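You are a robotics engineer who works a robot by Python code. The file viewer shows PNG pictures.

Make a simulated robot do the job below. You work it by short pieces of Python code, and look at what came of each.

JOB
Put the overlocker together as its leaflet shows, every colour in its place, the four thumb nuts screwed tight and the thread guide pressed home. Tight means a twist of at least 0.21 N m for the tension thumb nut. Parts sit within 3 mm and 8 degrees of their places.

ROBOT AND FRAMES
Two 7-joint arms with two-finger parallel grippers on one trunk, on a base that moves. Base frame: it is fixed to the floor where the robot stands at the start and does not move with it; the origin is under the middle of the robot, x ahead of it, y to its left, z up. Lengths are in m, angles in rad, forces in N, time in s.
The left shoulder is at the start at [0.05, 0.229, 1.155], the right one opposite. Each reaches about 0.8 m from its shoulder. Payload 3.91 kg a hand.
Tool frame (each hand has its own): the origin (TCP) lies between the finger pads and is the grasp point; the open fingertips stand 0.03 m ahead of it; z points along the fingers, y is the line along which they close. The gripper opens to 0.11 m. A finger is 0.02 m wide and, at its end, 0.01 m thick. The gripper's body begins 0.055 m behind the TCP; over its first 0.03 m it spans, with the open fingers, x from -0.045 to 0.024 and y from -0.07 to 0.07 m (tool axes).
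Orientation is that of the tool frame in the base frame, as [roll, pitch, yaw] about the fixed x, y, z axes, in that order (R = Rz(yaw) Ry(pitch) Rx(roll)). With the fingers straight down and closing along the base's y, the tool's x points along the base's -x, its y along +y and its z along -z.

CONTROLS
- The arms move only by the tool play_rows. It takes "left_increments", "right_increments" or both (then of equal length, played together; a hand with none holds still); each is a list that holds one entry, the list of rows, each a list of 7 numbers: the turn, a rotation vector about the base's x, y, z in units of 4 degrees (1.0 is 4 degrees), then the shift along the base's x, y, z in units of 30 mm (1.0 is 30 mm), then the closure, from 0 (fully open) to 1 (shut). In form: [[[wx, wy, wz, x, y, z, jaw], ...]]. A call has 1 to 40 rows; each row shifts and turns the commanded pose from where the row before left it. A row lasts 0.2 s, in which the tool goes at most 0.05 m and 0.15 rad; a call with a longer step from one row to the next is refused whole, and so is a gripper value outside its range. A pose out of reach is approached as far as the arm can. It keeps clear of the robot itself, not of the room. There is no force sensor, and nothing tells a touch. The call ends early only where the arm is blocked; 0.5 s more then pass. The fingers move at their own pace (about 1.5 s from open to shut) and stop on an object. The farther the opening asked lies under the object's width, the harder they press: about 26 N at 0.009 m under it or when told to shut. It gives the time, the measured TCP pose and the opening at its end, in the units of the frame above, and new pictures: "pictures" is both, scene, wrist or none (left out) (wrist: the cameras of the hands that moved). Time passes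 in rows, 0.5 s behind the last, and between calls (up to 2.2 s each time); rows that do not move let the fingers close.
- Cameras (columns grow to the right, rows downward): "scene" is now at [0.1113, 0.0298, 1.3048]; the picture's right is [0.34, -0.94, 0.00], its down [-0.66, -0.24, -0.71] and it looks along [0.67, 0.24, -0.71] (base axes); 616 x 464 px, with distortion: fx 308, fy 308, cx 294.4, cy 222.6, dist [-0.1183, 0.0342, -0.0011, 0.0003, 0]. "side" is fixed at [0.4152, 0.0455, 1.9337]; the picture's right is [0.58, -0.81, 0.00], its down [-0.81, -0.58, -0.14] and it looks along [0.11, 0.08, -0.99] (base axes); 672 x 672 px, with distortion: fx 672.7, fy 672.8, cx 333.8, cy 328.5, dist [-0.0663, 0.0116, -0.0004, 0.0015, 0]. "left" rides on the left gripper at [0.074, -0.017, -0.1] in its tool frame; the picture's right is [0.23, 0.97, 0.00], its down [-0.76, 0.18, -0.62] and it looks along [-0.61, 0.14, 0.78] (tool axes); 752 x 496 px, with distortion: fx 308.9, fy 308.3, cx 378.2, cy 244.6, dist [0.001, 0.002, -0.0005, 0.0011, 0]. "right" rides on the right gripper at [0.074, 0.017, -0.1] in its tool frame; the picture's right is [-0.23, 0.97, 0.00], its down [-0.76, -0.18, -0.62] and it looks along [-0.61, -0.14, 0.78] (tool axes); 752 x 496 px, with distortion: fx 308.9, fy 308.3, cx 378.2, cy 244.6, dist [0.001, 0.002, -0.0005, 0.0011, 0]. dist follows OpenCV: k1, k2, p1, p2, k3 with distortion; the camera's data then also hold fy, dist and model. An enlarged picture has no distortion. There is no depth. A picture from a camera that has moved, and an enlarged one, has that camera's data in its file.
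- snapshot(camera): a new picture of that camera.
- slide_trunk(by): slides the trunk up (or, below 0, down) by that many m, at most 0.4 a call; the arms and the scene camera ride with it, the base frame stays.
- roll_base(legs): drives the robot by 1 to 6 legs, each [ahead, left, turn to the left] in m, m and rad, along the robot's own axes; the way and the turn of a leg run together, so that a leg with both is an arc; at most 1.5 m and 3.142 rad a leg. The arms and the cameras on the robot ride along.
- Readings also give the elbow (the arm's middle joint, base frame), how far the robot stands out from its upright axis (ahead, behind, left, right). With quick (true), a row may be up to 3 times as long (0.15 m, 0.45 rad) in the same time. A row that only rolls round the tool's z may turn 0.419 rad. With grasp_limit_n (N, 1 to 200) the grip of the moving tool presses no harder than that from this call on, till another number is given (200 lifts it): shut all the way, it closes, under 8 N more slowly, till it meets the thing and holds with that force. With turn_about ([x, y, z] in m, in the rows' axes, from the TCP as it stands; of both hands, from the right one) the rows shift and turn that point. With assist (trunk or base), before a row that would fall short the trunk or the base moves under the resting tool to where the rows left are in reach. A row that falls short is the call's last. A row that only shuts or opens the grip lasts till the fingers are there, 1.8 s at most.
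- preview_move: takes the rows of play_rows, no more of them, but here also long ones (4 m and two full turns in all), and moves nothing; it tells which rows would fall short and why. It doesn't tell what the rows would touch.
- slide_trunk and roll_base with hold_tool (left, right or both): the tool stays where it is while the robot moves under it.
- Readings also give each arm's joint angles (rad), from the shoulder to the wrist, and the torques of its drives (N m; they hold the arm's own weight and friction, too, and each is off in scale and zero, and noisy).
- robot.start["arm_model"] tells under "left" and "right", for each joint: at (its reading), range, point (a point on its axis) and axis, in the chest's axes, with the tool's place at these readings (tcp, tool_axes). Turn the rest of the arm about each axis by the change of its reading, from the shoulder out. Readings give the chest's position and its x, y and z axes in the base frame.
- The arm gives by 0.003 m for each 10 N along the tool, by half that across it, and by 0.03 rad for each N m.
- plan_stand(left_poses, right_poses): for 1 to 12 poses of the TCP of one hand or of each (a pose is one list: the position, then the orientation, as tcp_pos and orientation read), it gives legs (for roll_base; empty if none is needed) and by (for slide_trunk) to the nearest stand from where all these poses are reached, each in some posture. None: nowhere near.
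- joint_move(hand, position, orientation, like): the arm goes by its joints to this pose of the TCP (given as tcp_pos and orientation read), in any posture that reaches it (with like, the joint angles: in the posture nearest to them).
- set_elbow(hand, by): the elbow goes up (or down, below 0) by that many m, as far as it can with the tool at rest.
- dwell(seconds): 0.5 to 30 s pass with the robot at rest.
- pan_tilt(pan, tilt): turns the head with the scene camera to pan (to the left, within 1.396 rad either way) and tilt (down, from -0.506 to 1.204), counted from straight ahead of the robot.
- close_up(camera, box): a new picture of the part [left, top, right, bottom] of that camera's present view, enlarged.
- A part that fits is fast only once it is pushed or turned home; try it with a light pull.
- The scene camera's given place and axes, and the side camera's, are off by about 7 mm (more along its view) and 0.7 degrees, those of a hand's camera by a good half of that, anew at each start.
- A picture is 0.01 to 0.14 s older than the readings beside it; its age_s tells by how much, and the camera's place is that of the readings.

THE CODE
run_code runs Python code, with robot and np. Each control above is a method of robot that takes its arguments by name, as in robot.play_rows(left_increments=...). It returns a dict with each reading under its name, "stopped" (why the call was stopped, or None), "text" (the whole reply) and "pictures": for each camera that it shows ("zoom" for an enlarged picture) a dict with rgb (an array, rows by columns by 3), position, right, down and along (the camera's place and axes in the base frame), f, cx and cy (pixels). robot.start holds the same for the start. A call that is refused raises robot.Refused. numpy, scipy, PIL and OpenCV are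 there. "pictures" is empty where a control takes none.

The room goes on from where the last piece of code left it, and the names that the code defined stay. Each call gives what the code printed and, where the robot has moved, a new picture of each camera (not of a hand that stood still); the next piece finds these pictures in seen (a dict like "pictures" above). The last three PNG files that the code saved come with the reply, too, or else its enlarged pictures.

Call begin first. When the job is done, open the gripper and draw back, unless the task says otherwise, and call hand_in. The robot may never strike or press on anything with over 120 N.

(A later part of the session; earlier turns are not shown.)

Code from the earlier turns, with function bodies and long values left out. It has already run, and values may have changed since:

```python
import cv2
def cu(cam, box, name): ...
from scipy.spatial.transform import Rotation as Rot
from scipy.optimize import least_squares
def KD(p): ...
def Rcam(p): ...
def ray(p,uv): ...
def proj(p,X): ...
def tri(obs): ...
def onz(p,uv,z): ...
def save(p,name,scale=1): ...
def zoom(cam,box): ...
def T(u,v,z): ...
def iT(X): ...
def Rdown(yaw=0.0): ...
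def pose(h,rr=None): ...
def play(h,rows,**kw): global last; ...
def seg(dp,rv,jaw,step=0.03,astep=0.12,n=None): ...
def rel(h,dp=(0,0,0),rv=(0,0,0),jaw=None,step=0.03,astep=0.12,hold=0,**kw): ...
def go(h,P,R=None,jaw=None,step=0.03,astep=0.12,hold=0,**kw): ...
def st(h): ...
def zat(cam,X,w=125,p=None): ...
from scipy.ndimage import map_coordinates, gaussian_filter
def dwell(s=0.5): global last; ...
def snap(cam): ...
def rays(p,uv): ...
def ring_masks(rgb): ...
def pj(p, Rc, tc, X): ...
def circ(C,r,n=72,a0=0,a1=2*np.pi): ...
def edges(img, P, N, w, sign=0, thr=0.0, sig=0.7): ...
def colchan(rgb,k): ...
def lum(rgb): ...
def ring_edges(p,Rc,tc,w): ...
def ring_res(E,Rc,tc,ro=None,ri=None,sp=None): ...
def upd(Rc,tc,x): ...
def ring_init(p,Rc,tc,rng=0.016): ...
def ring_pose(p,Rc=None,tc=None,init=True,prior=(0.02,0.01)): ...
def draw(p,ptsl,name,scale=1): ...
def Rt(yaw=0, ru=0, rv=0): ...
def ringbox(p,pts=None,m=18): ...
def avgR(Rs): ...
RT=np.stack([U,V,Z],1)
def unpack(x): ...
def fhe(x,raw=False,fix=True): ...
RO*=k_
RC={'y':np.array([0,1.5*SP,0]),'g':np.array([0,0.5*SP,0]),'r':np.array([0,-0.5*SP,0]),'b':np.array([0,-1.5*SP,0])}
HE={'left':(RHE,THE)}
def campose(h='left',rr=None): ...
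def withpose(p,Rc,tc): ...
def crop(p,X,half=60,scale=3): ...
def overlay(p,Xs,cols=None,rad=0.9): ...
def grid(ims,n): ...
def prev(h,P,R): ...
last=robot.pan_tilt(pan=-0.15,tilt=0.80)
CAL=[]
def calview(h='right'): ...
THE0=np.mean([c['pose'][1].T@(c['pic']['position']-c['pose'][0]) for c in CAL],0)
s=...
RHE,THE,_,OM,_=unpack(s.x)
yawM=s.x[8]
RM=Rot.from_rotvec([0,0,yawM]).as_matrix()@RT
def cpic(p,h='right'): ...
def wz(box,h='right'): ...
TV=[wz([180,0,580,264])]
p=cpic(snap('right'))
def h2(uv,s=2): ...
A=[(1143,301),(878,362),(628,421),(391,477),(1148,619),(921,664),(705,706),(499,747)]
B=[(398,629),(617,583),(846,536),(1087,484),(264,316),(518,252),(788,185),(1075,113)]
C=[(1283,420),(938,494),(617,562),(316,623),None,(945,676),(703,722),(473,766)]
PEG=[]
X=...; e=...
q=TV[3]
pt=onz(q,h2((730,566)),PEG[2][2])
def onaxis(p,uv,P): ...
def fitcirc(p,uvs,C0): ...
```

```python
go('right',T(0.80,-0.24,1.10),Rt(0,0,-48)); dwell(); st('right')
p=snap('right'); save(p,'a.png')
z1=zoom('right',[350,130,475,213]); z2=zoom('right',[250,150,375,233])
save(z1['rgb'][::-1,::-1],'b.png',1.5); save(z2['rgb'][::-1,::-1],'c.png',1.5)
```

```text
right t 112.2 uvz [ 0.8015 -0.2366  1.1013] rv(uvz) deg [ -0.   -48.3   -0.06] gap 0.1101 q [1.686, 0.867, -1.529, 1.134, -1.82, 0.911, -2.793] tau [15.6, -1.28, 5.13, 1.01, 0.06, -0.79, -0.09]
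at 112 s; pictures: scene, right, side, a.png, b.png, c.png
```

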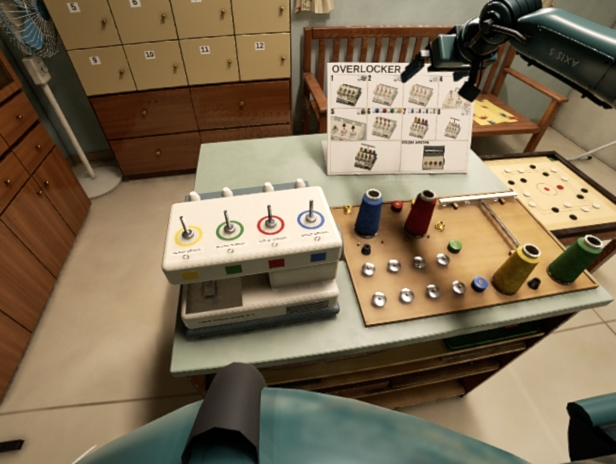

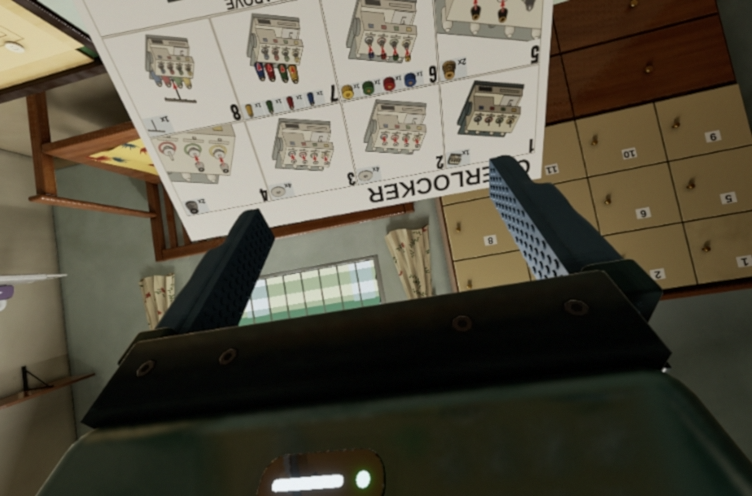

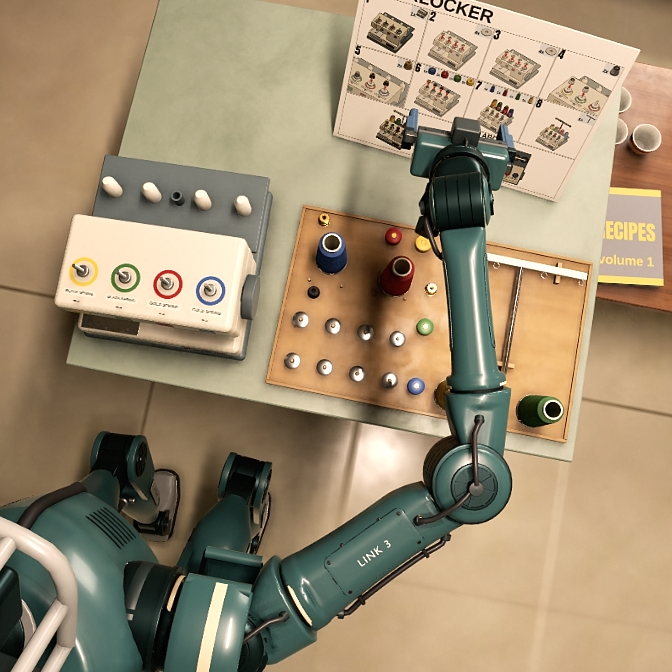

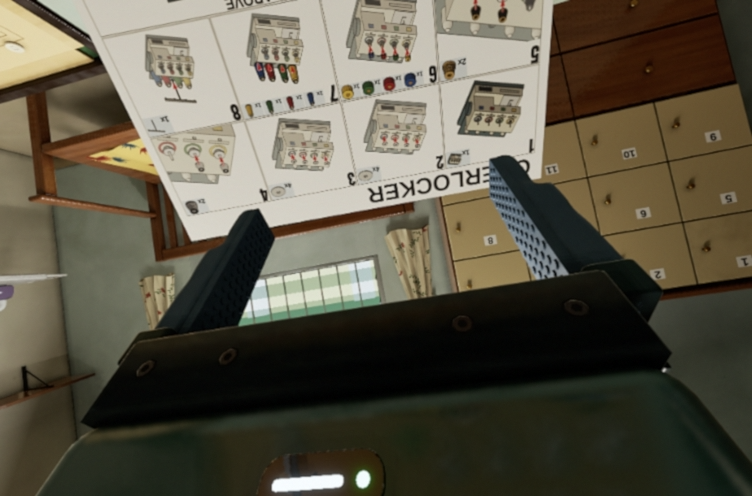

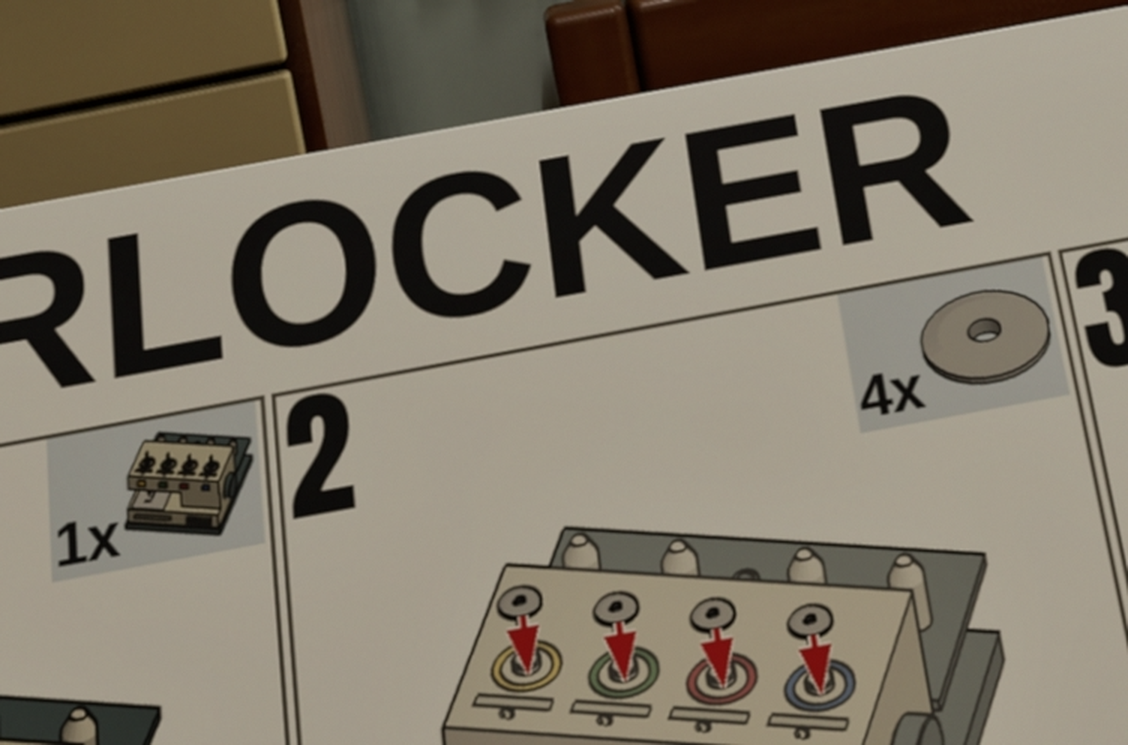

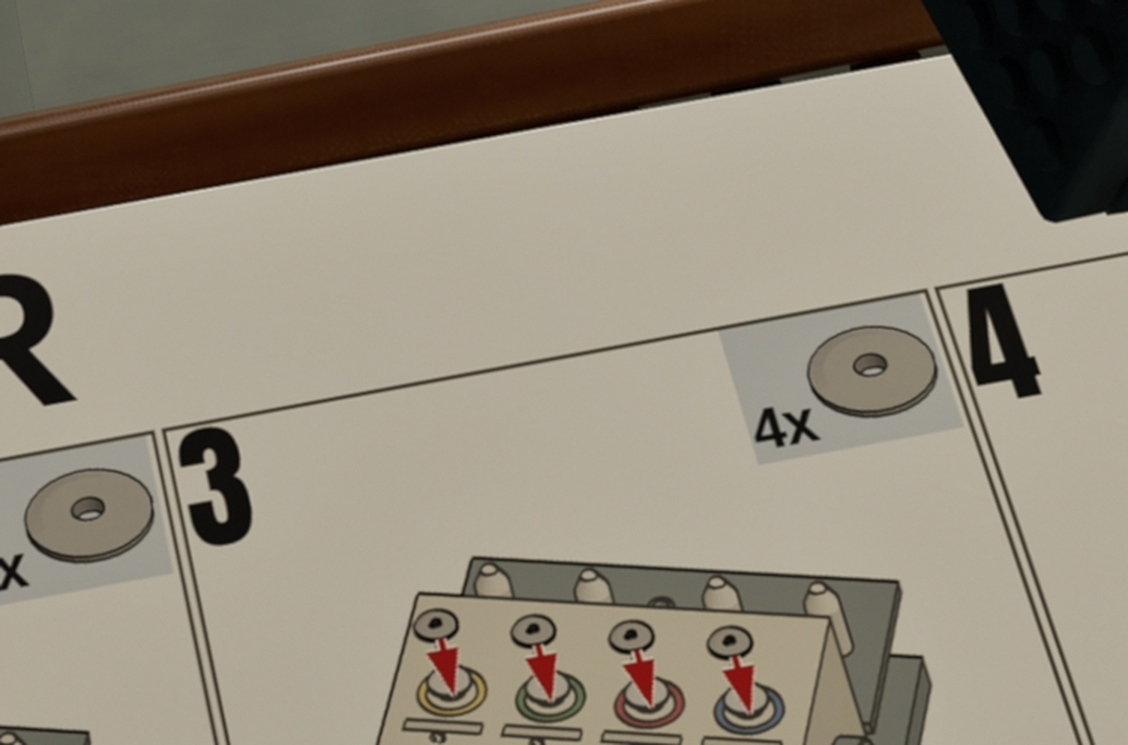

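```python
H='right'
def jawfor(gap): return float(np.clip(1-gap/0.11,0,1))
def lpic(p,h=H):  # picture with pose in level frame (world axes, origin at TCP)
    _,R=pose(h); Rh,th=HE[h]; return withpose(p,R@Rh,R@th)
def tpic(p,h=H):
    Rh,th=HE[h]; return withpose(p,Rh,th)
NAT=snap('right'); NAT={k:v for k,v in NAT.items()}
def lzoom(Xl,w=125,h=H):  # zoom on a point given in level frame
    u,v=proj(lpic(NAT,h),Xl)[0]; hh=int(np.ceil(w*496/752))
    l=int(np.clip(u-w/2,0,752-w)); t=int(np.clip(v-hh/2,0,496-hh))
    return lpic(zoom(h,[l,t,l+w,t+hh]),h)
def orange(rgb):
    f=gaussian_filter(rgb.astype(float),(0.7,0.7,0)); return ((f[...,0]-f[...,2])/(f.sum(2)+25))[...,None]
def normals(p,C,r,n=120,B=np.eye(3)):
    X=C+circ(np.zeros(3),r,n)@B.T; P=proj(p,X); P2=proj(p,C+circ(np.zeros(3),r+0.0005,n)@B.T)
    Tn=np.roll(P,-1,0)-np.roll(P,1,0); N=np.c_[Tn[:,1],-Tn[:,0]]; N/=np.linalg.norm(N,axis=1)[:,None]; N*=np.sign(((P2-P)*N).sum(1))[:,None]
    return P,N,np.linalg.norm(P2-P,axis=1).mean()/0.5
def backres(p,Q,C,r,nz=np.array([0,0,1.])):
    d=rays(p,Q)@Rcam(p).T; o=p['position']; X=o+d*(((C-o)@nz)/(d@nz))[:,None]
    return (np.linalg.norm(X-C,axis=1)-r)*1000
def coarse(p,img,C,r,sign,rng=0.005,stepm=0.0005,mask=None):
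    g=gaussian_filter(img[...,0],2.0); ds=np.arange(-rng,rng+1e-9,stepm)
    D=np.stack(np.meshgrid(ds,ds,[0],indexing='ij'),-1).reshape(-1,3)
    def samp(rr):
        X=circ(C,rr,48); X=X if mask is None else X[mask(X-C)]
        P=proj(p,(D[:,None,:]+X[None]).reshape(-1,3)); return map_coordinates(g,[P[:,1],P[:,0]],order=1,mode='nearest').reshape(len(D),-1)
    dd=sign*(samp(r+0.0005)-samp(r-0.0005)); sc=np.clip(dd,-0.15,0.15).mean(1)
    return C+D[sc.argmax()]
def fit_circ(p,C,r,img,sign,zsd=0.002,rng=0.005,thr=0.004,mask=None,ws=(1.5,0.8,0.5)):
    C=np.array(C,float); z0=C[2]
    if rng: C=coarse(p,img,C,r,sign if sign else 1,rng,mask=mask)
    for w in ws:
        P,N,ppm=normals(p,C,r); Q,ok,b=edges(img,P,N,max(2,w*ppm),sign=sign,thr=thr,sig=1.0)
        if mask is not None: ok&=mask(circ(np.zeros(3),r,120))
        Q=Q[ok]
        s=least_squares(lambda x:np.r_[backres(p,Q,x,r),0.1*(x[2]-z0)/zsd],C,loss='cauchy',f_scale=0.1,x_scale=0.001)
        C=s.x
    res=backres(p,Q,C,r)
    return C,Q,res
def show(p,Xs,Q=None,name='a.png',scale=1):
    im=overlay(p,Xs)
    if Q is not None:
        for q in Q: cv2.circle(im,(int(q[0]*16),int(q[1]*16)),14,(255,255,0),-1,cv2.LINE_AA,4)
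    if name: save(im,name,scale)
    return im
RD=0.0139
DISC=[np.array([X[0],X[1],0.7975]) for X in PEG]
go(H,T(0.60,-0.18,1.06),Rt(0))
go(H,T(0.50,-0.17,0.95),Rt(0),jaw=jawfor(0.044))
go(H,DISC[2]+[0,0,0.05],Rt(0)); dwell(); st(H)
C0=DISC[2]-pose(H)[0]; q=lzoom(C0)
C,Q,res=fit_circ(q,C0,RD,orange(q['rgb']),1)
print(iT(C0),iT(C),len(Q),np.median(np.abs(res)),(np.abs(res)<0.15).sum())
show(q,[circ(C,RD,60),circ(C+[0,0,0.0011],0.0036,24)],Q,scale=1.5)
```

```text
right t 117.4 uvz [ 0.4907 -0.1712  0.8447] rv(uvz) deg [ 0.03  0.17 -0.08] gap 0.0441 q [1.396, 1.213, -1.784, 1.955, -1.775, 1.248, -2.353] tau [10.15, 0.93, 4.88, 1.68, 0.33, -0.08, -0.13]
[-0.0008 -0.0008 -0.0472] [-0.0014  0.0001 -0.0453] 111 0.07301941370009384 91
at 117 s; pictures: scene, right, side, a.png
```

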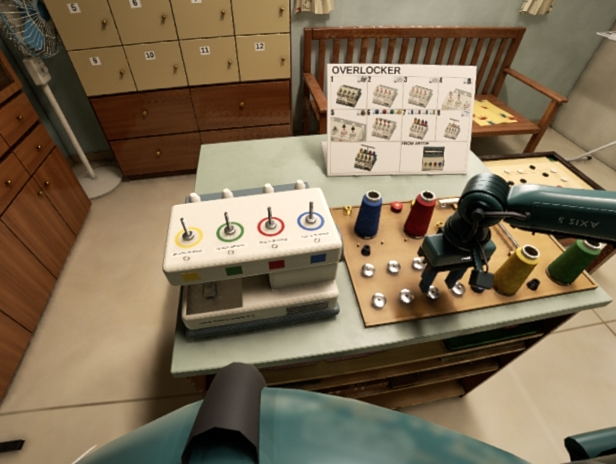

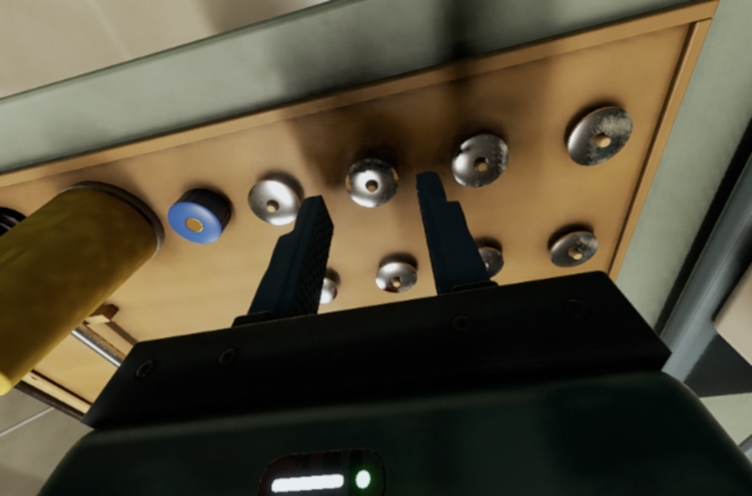

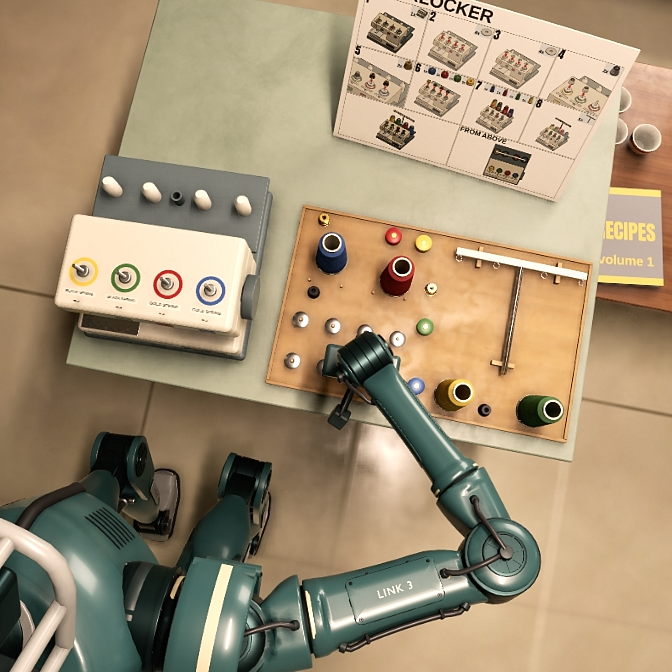

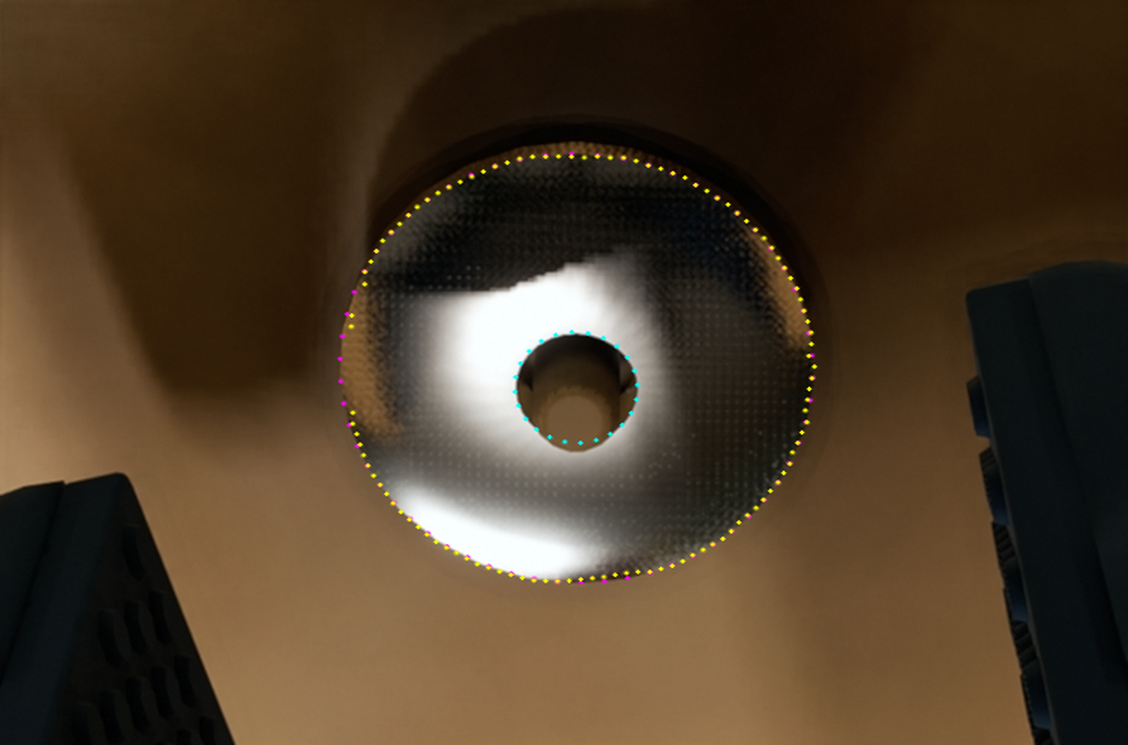

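```python
Y=np.array([0,1,0.])
def shift(p,d): q_=dict(p); q_['position']=p['position']+d; return q_
g1,g2=0.1101,0.0441
for sgn,a,b in [(-1,(298,784),(123,473)),(1,(1165,597),(967,292))]:
    X,e=tri([(shift(tpic(TV[0]),-sgn*Y*g1/2),h2(a)),(shift(tpic(q),-sgn*Y*g2/2),h2(b,1.5))]); print('tip corner rel. to pad plane',X,e)
def mdisc(C0,zsd=0.002,rng=0.004):
    q=lzoom(C0); C,Q,res=fit_circ(q,C0,RD,orange(q['rgb']),1,zsd=zsd,rng=rng)
    return C,q,Q,(np.abs(res)<0.15).sum()
Cp=C
for d in [(0,0,0),(0.0005,0,0),(0.0005,0,0),(-0.001,0,0),(0,0.0005,0),(0,0.0005,0),(0,-0.001,0),(0,0,-0.002),(0,0,0.002)]:
    rel(H,T(*d),hold=1); C,q,Q,n=mdisc(Cp-T(*d)); print(np.array(d)*1000,'moved',(iT(Cp-C)*1000).round(2),'read',(iT(pose(H)[0])*1000).round(1),'disc',(iT(pose(H)[0]+C)*1000).round(1),n,'t',last['time']); Cp=C
```

```text
tip corner rel. to pad plane [ 0.009  -0.0009  0.0299] [0.0001, 0.0001]
tip corner rel. to pad plane [0.0099 0.001  0.0283] [0.0, 0.0]
[0 0 0] moved [ 0.08 -0.05  0.12] read [ 490.8 -171.3  844.9] disc [ 489.4 -171.1  799.5] 95 t 117.8
[0.5 0.  0. ] moved [ 1.25  0.91 -0.98] read [ 491.4 -171.1  844.4] disc [ 488.7 -171.9  800. ] 103 t 118.3
[0.5 0.  0. ] moved [ 1.11  0.85 -0.2 ] read [ 493.7 -169.6  844. ] disc [ 489.9 -171.2  799.8] 110 t 118.8
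[-1.  0.  0.] moved [-0.88  0.15  0.19] read [ 492.2 -170.4  843.5] disc [ 489.3 -172.1  799.1] 105 t 119.3
[0.  0.5 0. ] moved [-0.02  0.89  0.06] read [ 492.7 -170.4  843.9] disc [ 489.7 -173.   799.4] 105 t 119.8
[0.  0.5 0. ] moved [-0.06  0.13 -0.04] read [ 492.6 -170.3  843.8] disc [ 489.8 -173.   799.4] 105 t 120.3
[ 0. -1.  0.] moved [-0.03 -0.83 -0.07] read [ 492.2 -169.7  844.2] disc [ 489.4 -171.6  799.8] 103 t 120.8
[ 0.  0. -2.] moved [-0.04 -0.2  -0.9 ] read [ 492.6 -169.8  842.9] disc [ 489.8 -171.5  799.4] 105 t 121.3
[0. 0. 2.] moved [0.06 0.08 0.61] read [ 491.6 -170.6  844.2] disc [ 488.7 -172.4  800.1] 108 t 121.8
at 122 s; pictures: scene, side, 240_zoom.png, 242_zoom.png, 244_zoom.png
```

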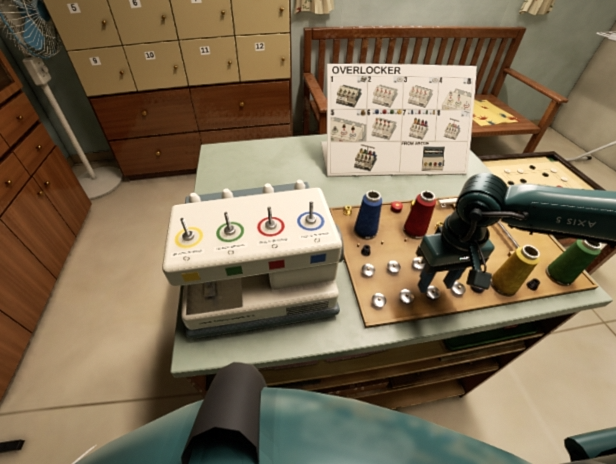

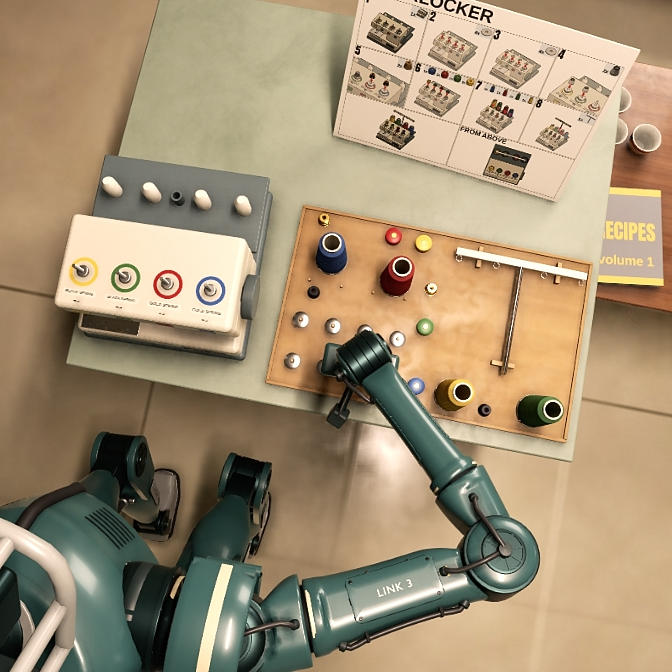

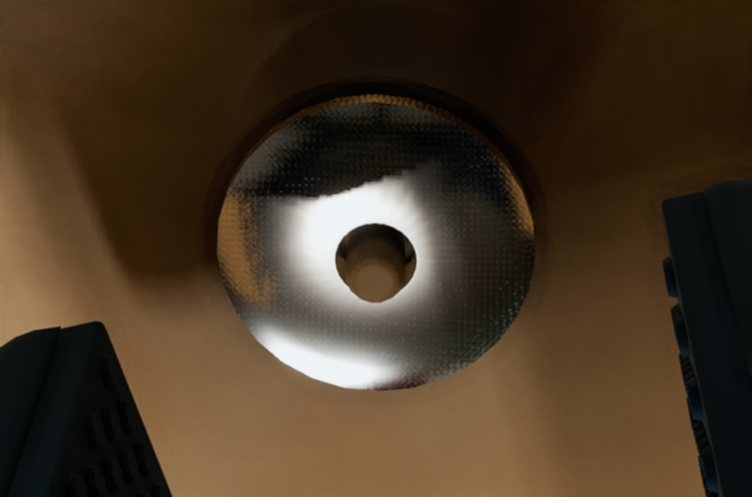

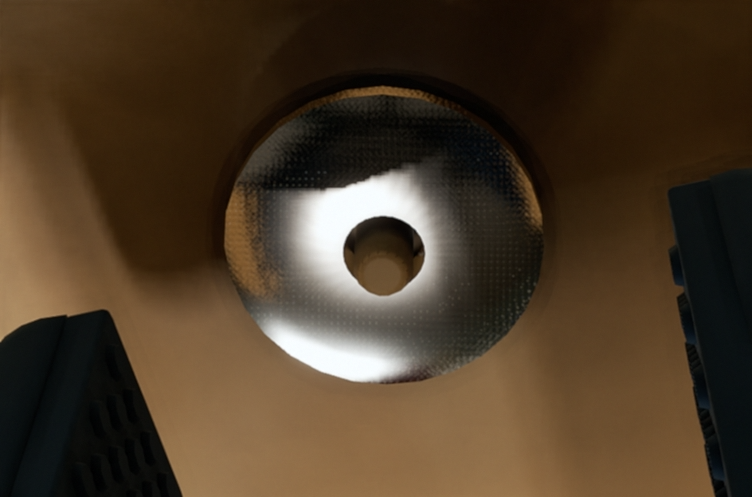

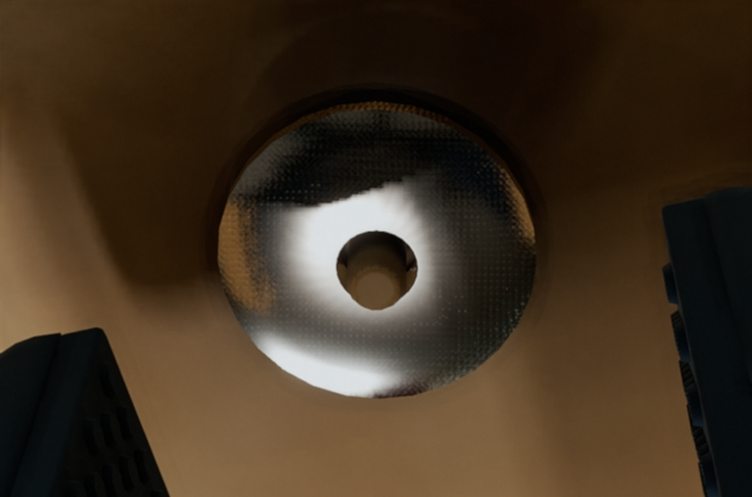

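```python
def blank(): save(np.zeros((8,8,3),np.uint8),'z.png')
def servo(meas,C,tgt,tol=0.0004,ztol=0.001,maxit=6,verbose=True,gain=1.0,step=0.01):
    # meas(Cguess)->(C,...) in level frame; bring C to tgt
    for it in range(maxit):
        out=meas(C); C=out[0]; e=C-tgt
        if verbose: print('  err mm',(iT(e)*1000).round(2),out[-1])
        if np.linalg.norm(e[:2])<tol and abs(e[2])<ztol: return out,True
        if it==maxit-1: break
        if abs(e[2])<ztol*0.6: e[2]=0
        if np.linalg.norm(e)>0.008: raise RuntimeError('large error')
        rel(H,e*gain,step=step,hold=2); C=C-e*gain
    return out,False
out,ok=servo(mdisc,Cp,np.array([0,0,-0.042]),ztol=0.002)
C=out[0]; d=np.array([0,0,C[2]+0.0245]); rel(H,d,step=0.006,hold=2)
out,ok=servo(mdisc,C-d,np.array([0,0,-0.0238]),ztol=0.0007)
C,q,Q,n=out; st(H)
show(q,[circ(C,RD,60),circ(C+[0,0,0.0011],0.0036,24)],Q,scale=1.2)
save(zat('scene',pose(H)[0]+[0,0,-0.02],100),'b.png')
```

```text
err mm [-2.84 -1.81 -2.06] 106
  err mm [-0.39 -0.12 -0.53] 95
  err mm [ 0.67 -0.26 -1.37] 90
  err mm [-0.26 -0.12  0.48] 95
  err mm [0.71 0.97 1.  ] 91
  err mm [-0.64 -0.79 -0.95] 89
  err mm [-0.48  0.18  0.  ] 89
  err mm [-0.42  0.21 -0.05] 93
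  err mm [0.51 0.05 0.04] 87
  err mm [ 0.57  0.11 -0.03] 86
right t 128.6 uvz [ 0.4883 -0.1725  0.8238] rv(uvz) deg [ 0.03  0.17 -0.08] gap 0.0441 q [1.347, 1.196, -1.796, 1.929, -1.812, 1.199, -2.346] tau [9.85, 0.88, 4.74, 1.77, 0.3, -0.11, -0.12]
at 129 s; pictures: scene, right, side, a.png, b.png
```

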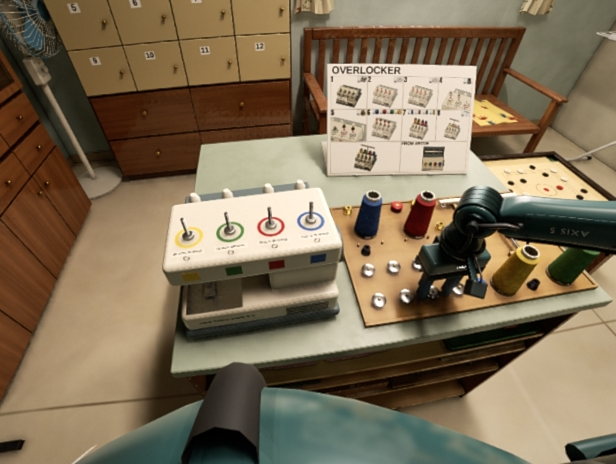

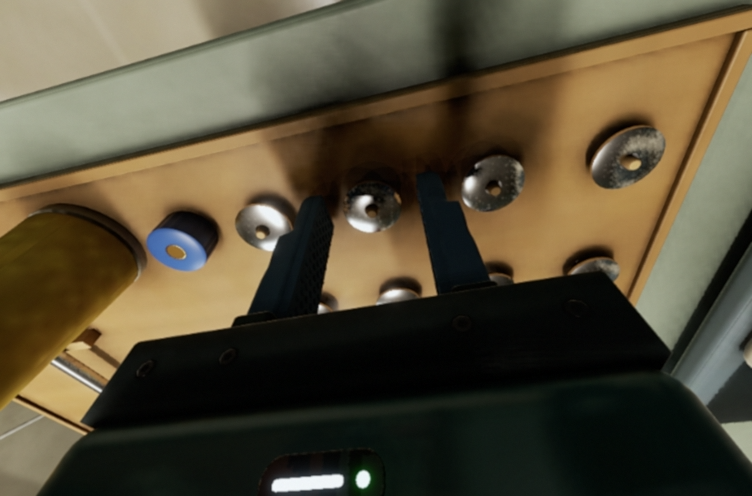

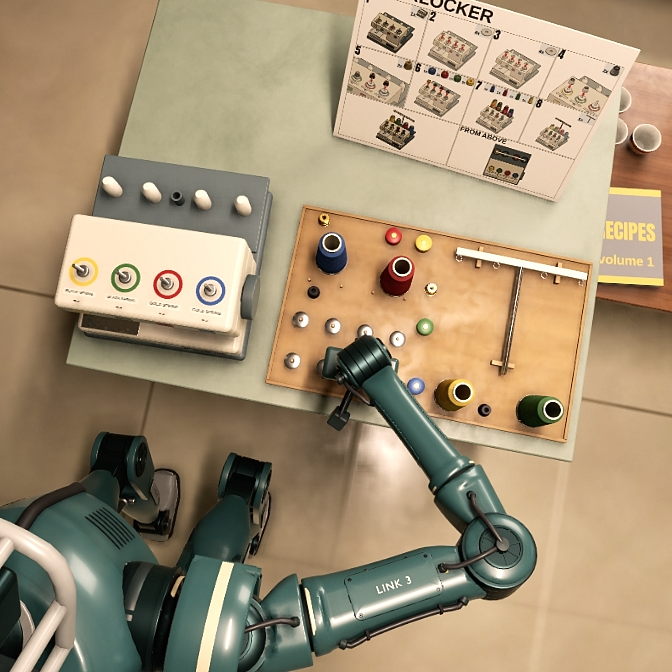

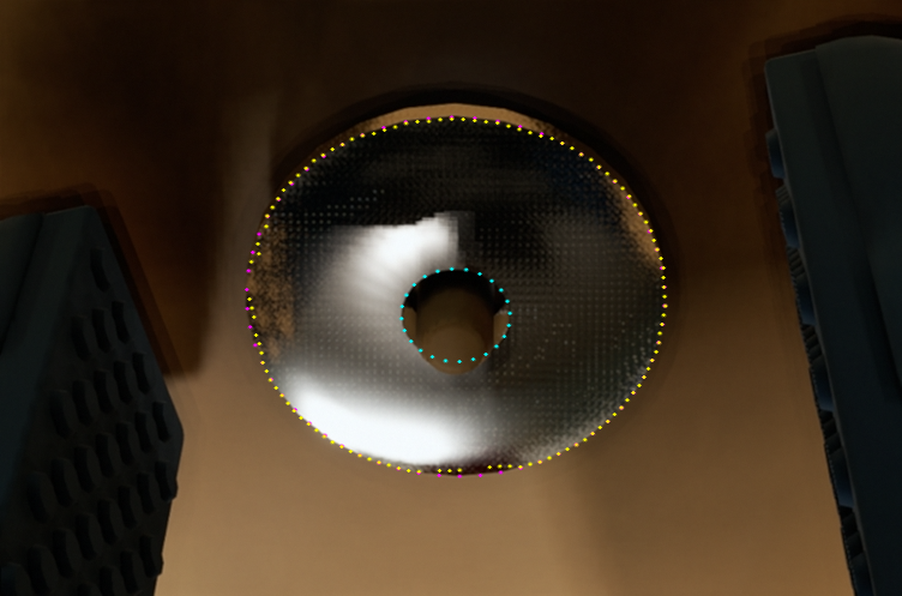

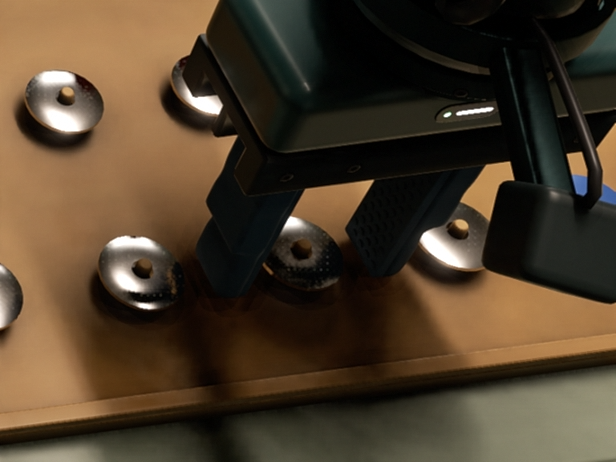

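```python
def grip(jaw,h=H,**kw):
    return play(h,[[0]*6+[jaw]],**kw)
grip(1.0,grasp_limit_n=14); dwell(0.5); st(H)
C1,q1,Q1,n=mdisc(C,rng=0.002); print('closed',iT(C1)*1000,n)
rel(H,[0,0,0.012],step=0.003); rel(H,[0,0,0.04],step=0.015,hold=1); st(H)
C2,q2,Q2,n=mdisc(C1,rng=0.002); print('lifted',iT(C2)*1000,n)
save(grid([show(q1,[circ(C1,RD,60),circ(C1+[0,0,0.0011],0.0036,24)],Q1,None),show(q2,[circ(C2,RD,60),circ(C2+[0,0,0.0011],0.0036,24)],None,None)],2),'a.png')
```

```text
right t 130.4 uvz [ 0.4883 -0.1725  0.8238] rv(uvz) deg [ 0.03  0.17 -0.08] gap 0.0272 q [1.347, 1.196, -1.796, 1.929, -1.812, 1.199, -2.346] tau [9.78, 0.71, 4.67, 1.75, 0.32, -0.09, -0.15]
closed [  0.8963   0.119  -24.2206] 57
right t 132.6 uvz [ 0.4897 -0.171   0.8745] rv(uvz) deg [0.03 0.17 0.03] gap 0.0272 q [1.431, 1.244, -1.73, 1.997, -1.733, 1.328, -2.358] tau [9.47, 0.41, 4.81, 1.5, 0.32, -0.14, -0.17]
lifted [  1.2684  -0.0074 -24.8645] 97
at 133 s; pictures: scene, right, side, a.png
```

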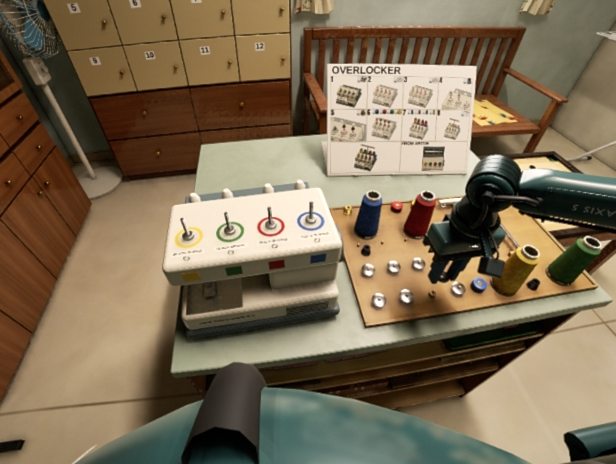

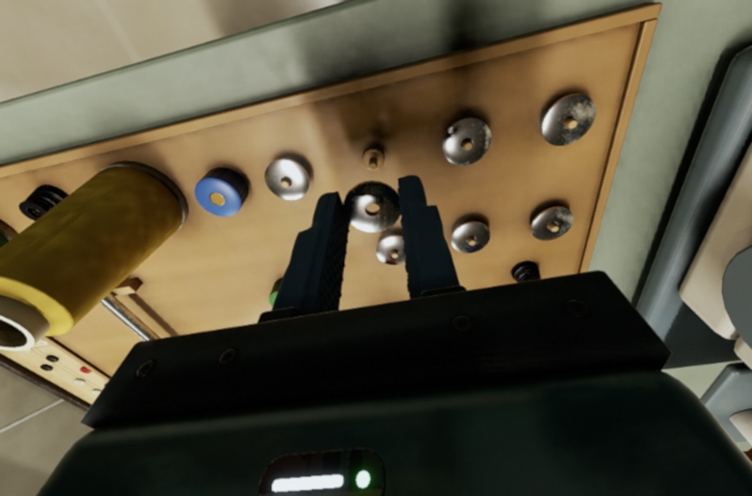

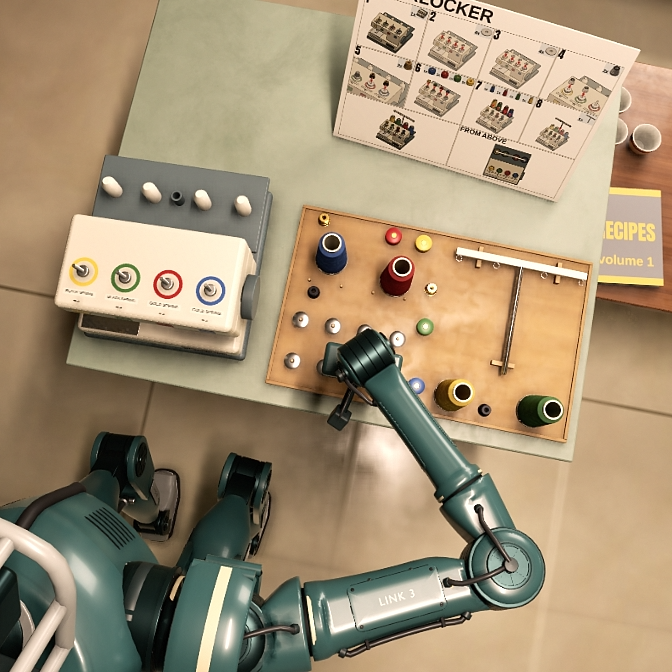

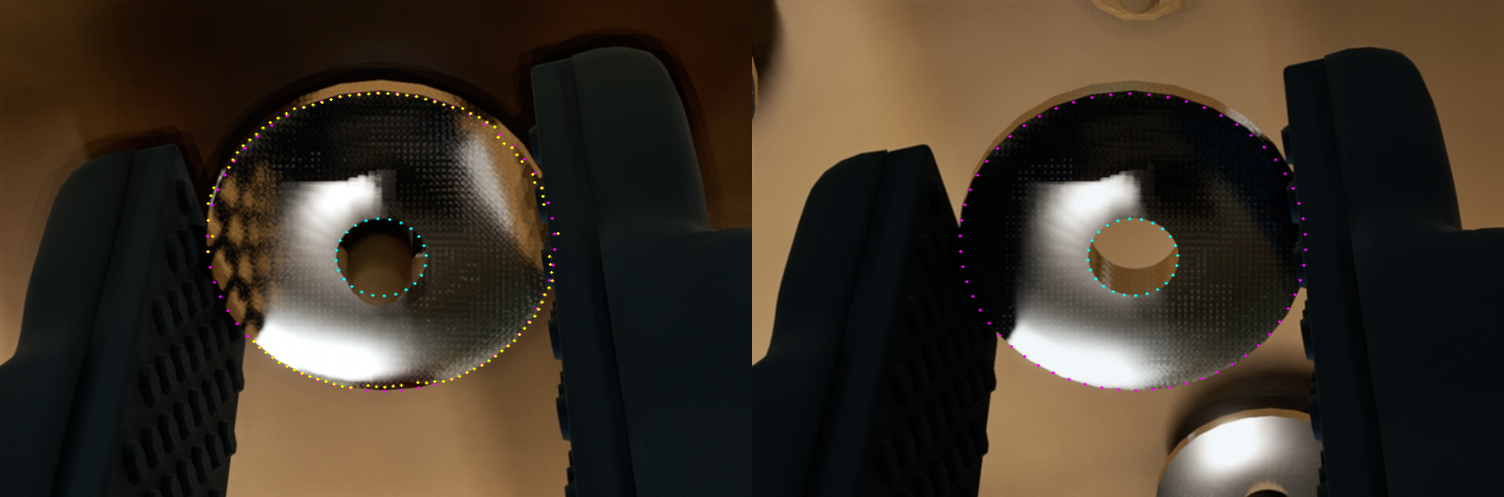

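```python
TIP=0.0413
def held(C,h=H): return pose(h)[1].T@C   # level -> tool
def mring(h=H):
    P,R=pose(h); Rc,tc=campose(h)
    z=zoom(h,ringbox(withpose(NAT,Rc,tc),m=8))
    Rc_,tc_,E,res=ring_pose(z,RM.T@Rc,RM.T@(tc-OM),init=False,prior=(0.002,0.003))
    return withpose(z,Rc_,tc_),E,res
def toolinM(z,h=H):
    Rh,th=HE[h]; Rtm=Rcam(z)@Rh.T; return z['position']-Rtm@th, Rtm
def align(Ct,target,tol=0.0004,ztol=0.001,maxit=8,h=H,gain=0.85,verbose=True):
    # bring tool point Ct to target (machine frame)
    for it in range(maxit):
        z,E,res=mring(h); Pm,Rtm=toolinM(z,h); e=target-(Pm+Rtm@Ct)
        tilt=np.degrees(Rtm[:2,2])
        if verbose: print('  err mm',(e*1000).round(2),'tilt',tilt.round(2),len(res),np.median(np.abs(res)).round(3))
        if np.linalg.norm(e[:2])<tol and abs(e[2])<ztol: return z,e,True
        if it==maxit-1: break
        if np.linalg.norm(e)>0.012 or len(res)<120: raise RuntimeError('large error')
        d=e.copy()
        if abs(d[2])<0.6*ztol: d[2]=0
        rel(h,RM@d*(1 if np.linalg.norm(d)>0.002 else gain),step=0.005,hold=2)
    return z,e,False
def W(Xm): return OM+RM@np.asarray(Xm)
Ct=held((C2+C)/2*0.4+C2*0.6); print(Ct)
P=pose(H)[0]
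go(H,[P[0],P[1],1.07],Rt(0),step=0.04)
go(H,W(RC['y'])*[1,1,0]+[0,0,1.07],Rt(0),step=0.04)
go(H,W(RC['y']+[0,0,TIP+0.016])-Rt(0)@Ct,Rt(0),step=0.015,hold=2); st(H)
z,e,ok=align(Ct,RC['y']+[0,0,TIP+0.012],tol=0.0008,ztol=0.002)
Pm,Rtm=toolinM(z)
show(z,[np.concatenate([circ(RC[k],RO,36) for k in 'ygrb']),np.concatenate([circ(RC[k]+[0,0,TIP],0.002,12) for k in 'ygrb']),circ(Pm+Rtm@Ct,RD,40)],None,'a.png',1.6)
```

```text
[-0.0012  0.      0.0247]
right t 137.7 uvz [0.5484 0.2591 1.0478] rv(uvz) deg [ 0.21 -0.34  0.26] gap 0.0272 q [1.731, -0.087, -1.518, 1.216, -1.436, 1.656, -1.827] tau [14.8, 0.42, 5.07, -0.41, 0.4, -0.03, -0.15]
  err mm [ 0.28 -0.73 -2.91] tilt [0.36 0.15] 477 0.055
  err mm [-0.51  0.61  0.24] tilt [0.36 0.12] 478 0.056
at 138 s; pictures: scene, right, side, a.png
```

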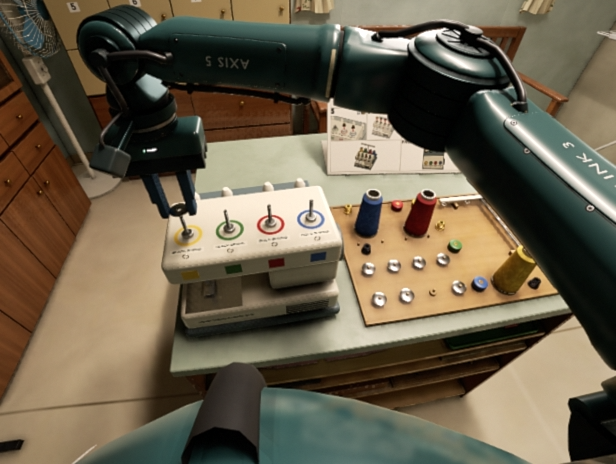

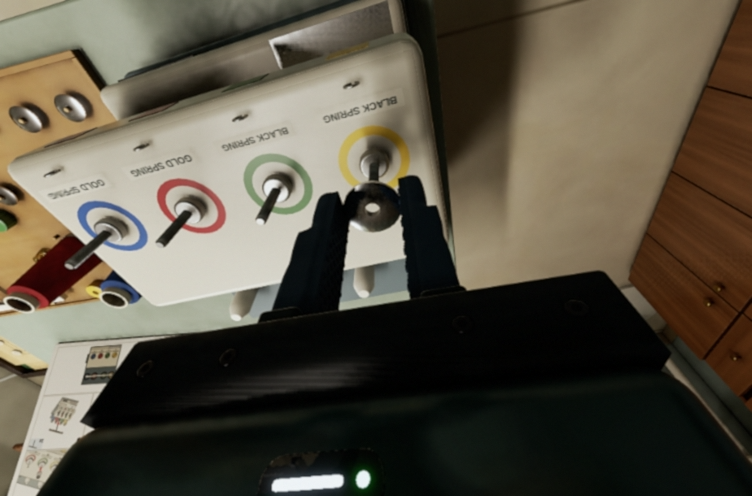

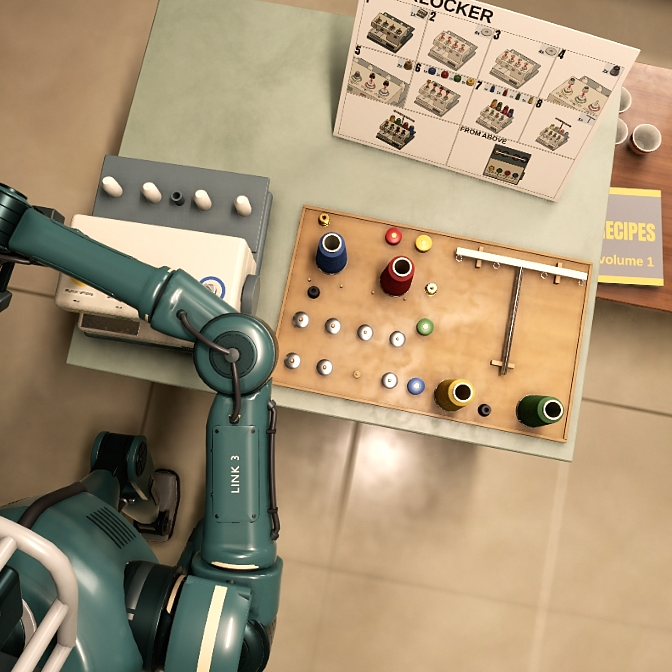

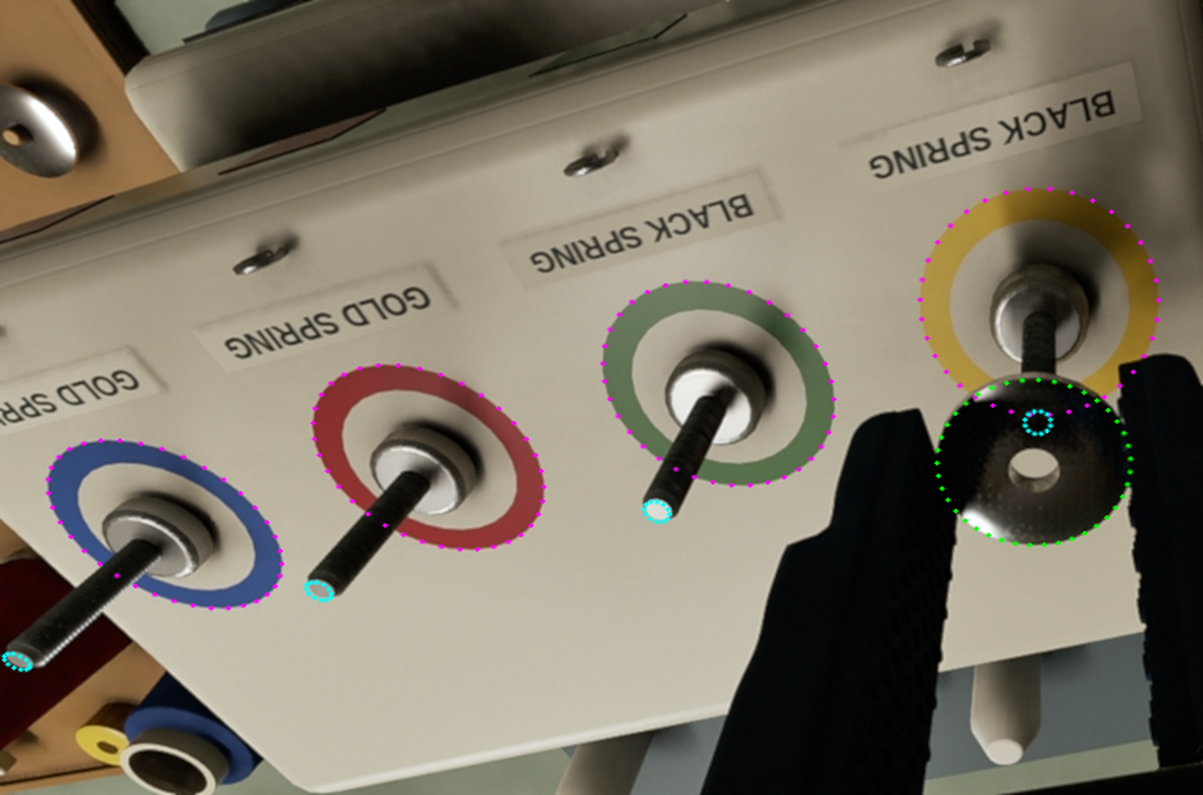

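```python
def mzoom(z,Xm,w=125,h=H):
    # zoom with the machine-frame pose of z
    u,v=proj(withpose(NAT,Rcam(z),z['position']),Xm)[0]; hh=int(np.ceil(w*496/752))
    l=int(np.clip(u-w/2,0,752-w)); t=int(np.clip(v-hh/2,0,496-hh))
    return withpose(zoom(h,[l,t,l+w,t+hh]),Rcam(z),z['position'])
z,e,ok=align(Ct,RC['y']+[0,0,TIP+0.0045],tol=0.0004,ztol=0.001)
Pm,Rtm=toolinM(z); Cm=Pm+Rtm@Ct
q=mzoom(z,Cm); i1=show(q,[circ(RC['y']+[0,0,TIP],0.002,16),circ(Cm,RD,40),circ(Cm+[0,0,0.0011],0.0036,20)],None,None)
rel(H,[0,0,-0.005],step=0.0015,hold=2)
z,E,res=mring(); Pm,Rtm=toolinM(z); Cm=Pm+Rtm@Ct; print((Cm-RC['y'])*1000)
q=mzoom(z,Cm); i2=show(q,[circ(RC['y']+[0,0,TIP],0.002,16),circ(Cm,RD,40),circ(Cm+[0,0,0.0011],0.0036,20)],None,None)
save(grid([i1,i2],2),'a.png'); st(H)
```

```text
err mm [-0.52  0.61 -7.26] tilt [0.36 0.12] 476 0.055
  err mm [-0.15 -0.38  0.24] tilt [0.36 0.12] 460 0.058
  err mm [-0.43 -1.27  1.2 ] tilt [0.37 0.14] 466 0.06
  err mm [-0.12 -0.38  0.23] tilt [0.37 0.13] 462 0.059
[-0.132   0.8698 42.2486]
right t 142.0 uvz [0.5485 0.2582 1.0331] rv(uvz) deg [ 0.21 -0.34  0.26] gap 0.0272 q [1.709, -0.086, -1.534, 1.227, -1.454, 1.635, -1.822] tau [14.13, -0.24, 4.55, 0.05, 0.5, -0.26, -0.14]
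at 142 s; pictures: scene, right, side, a.png
```

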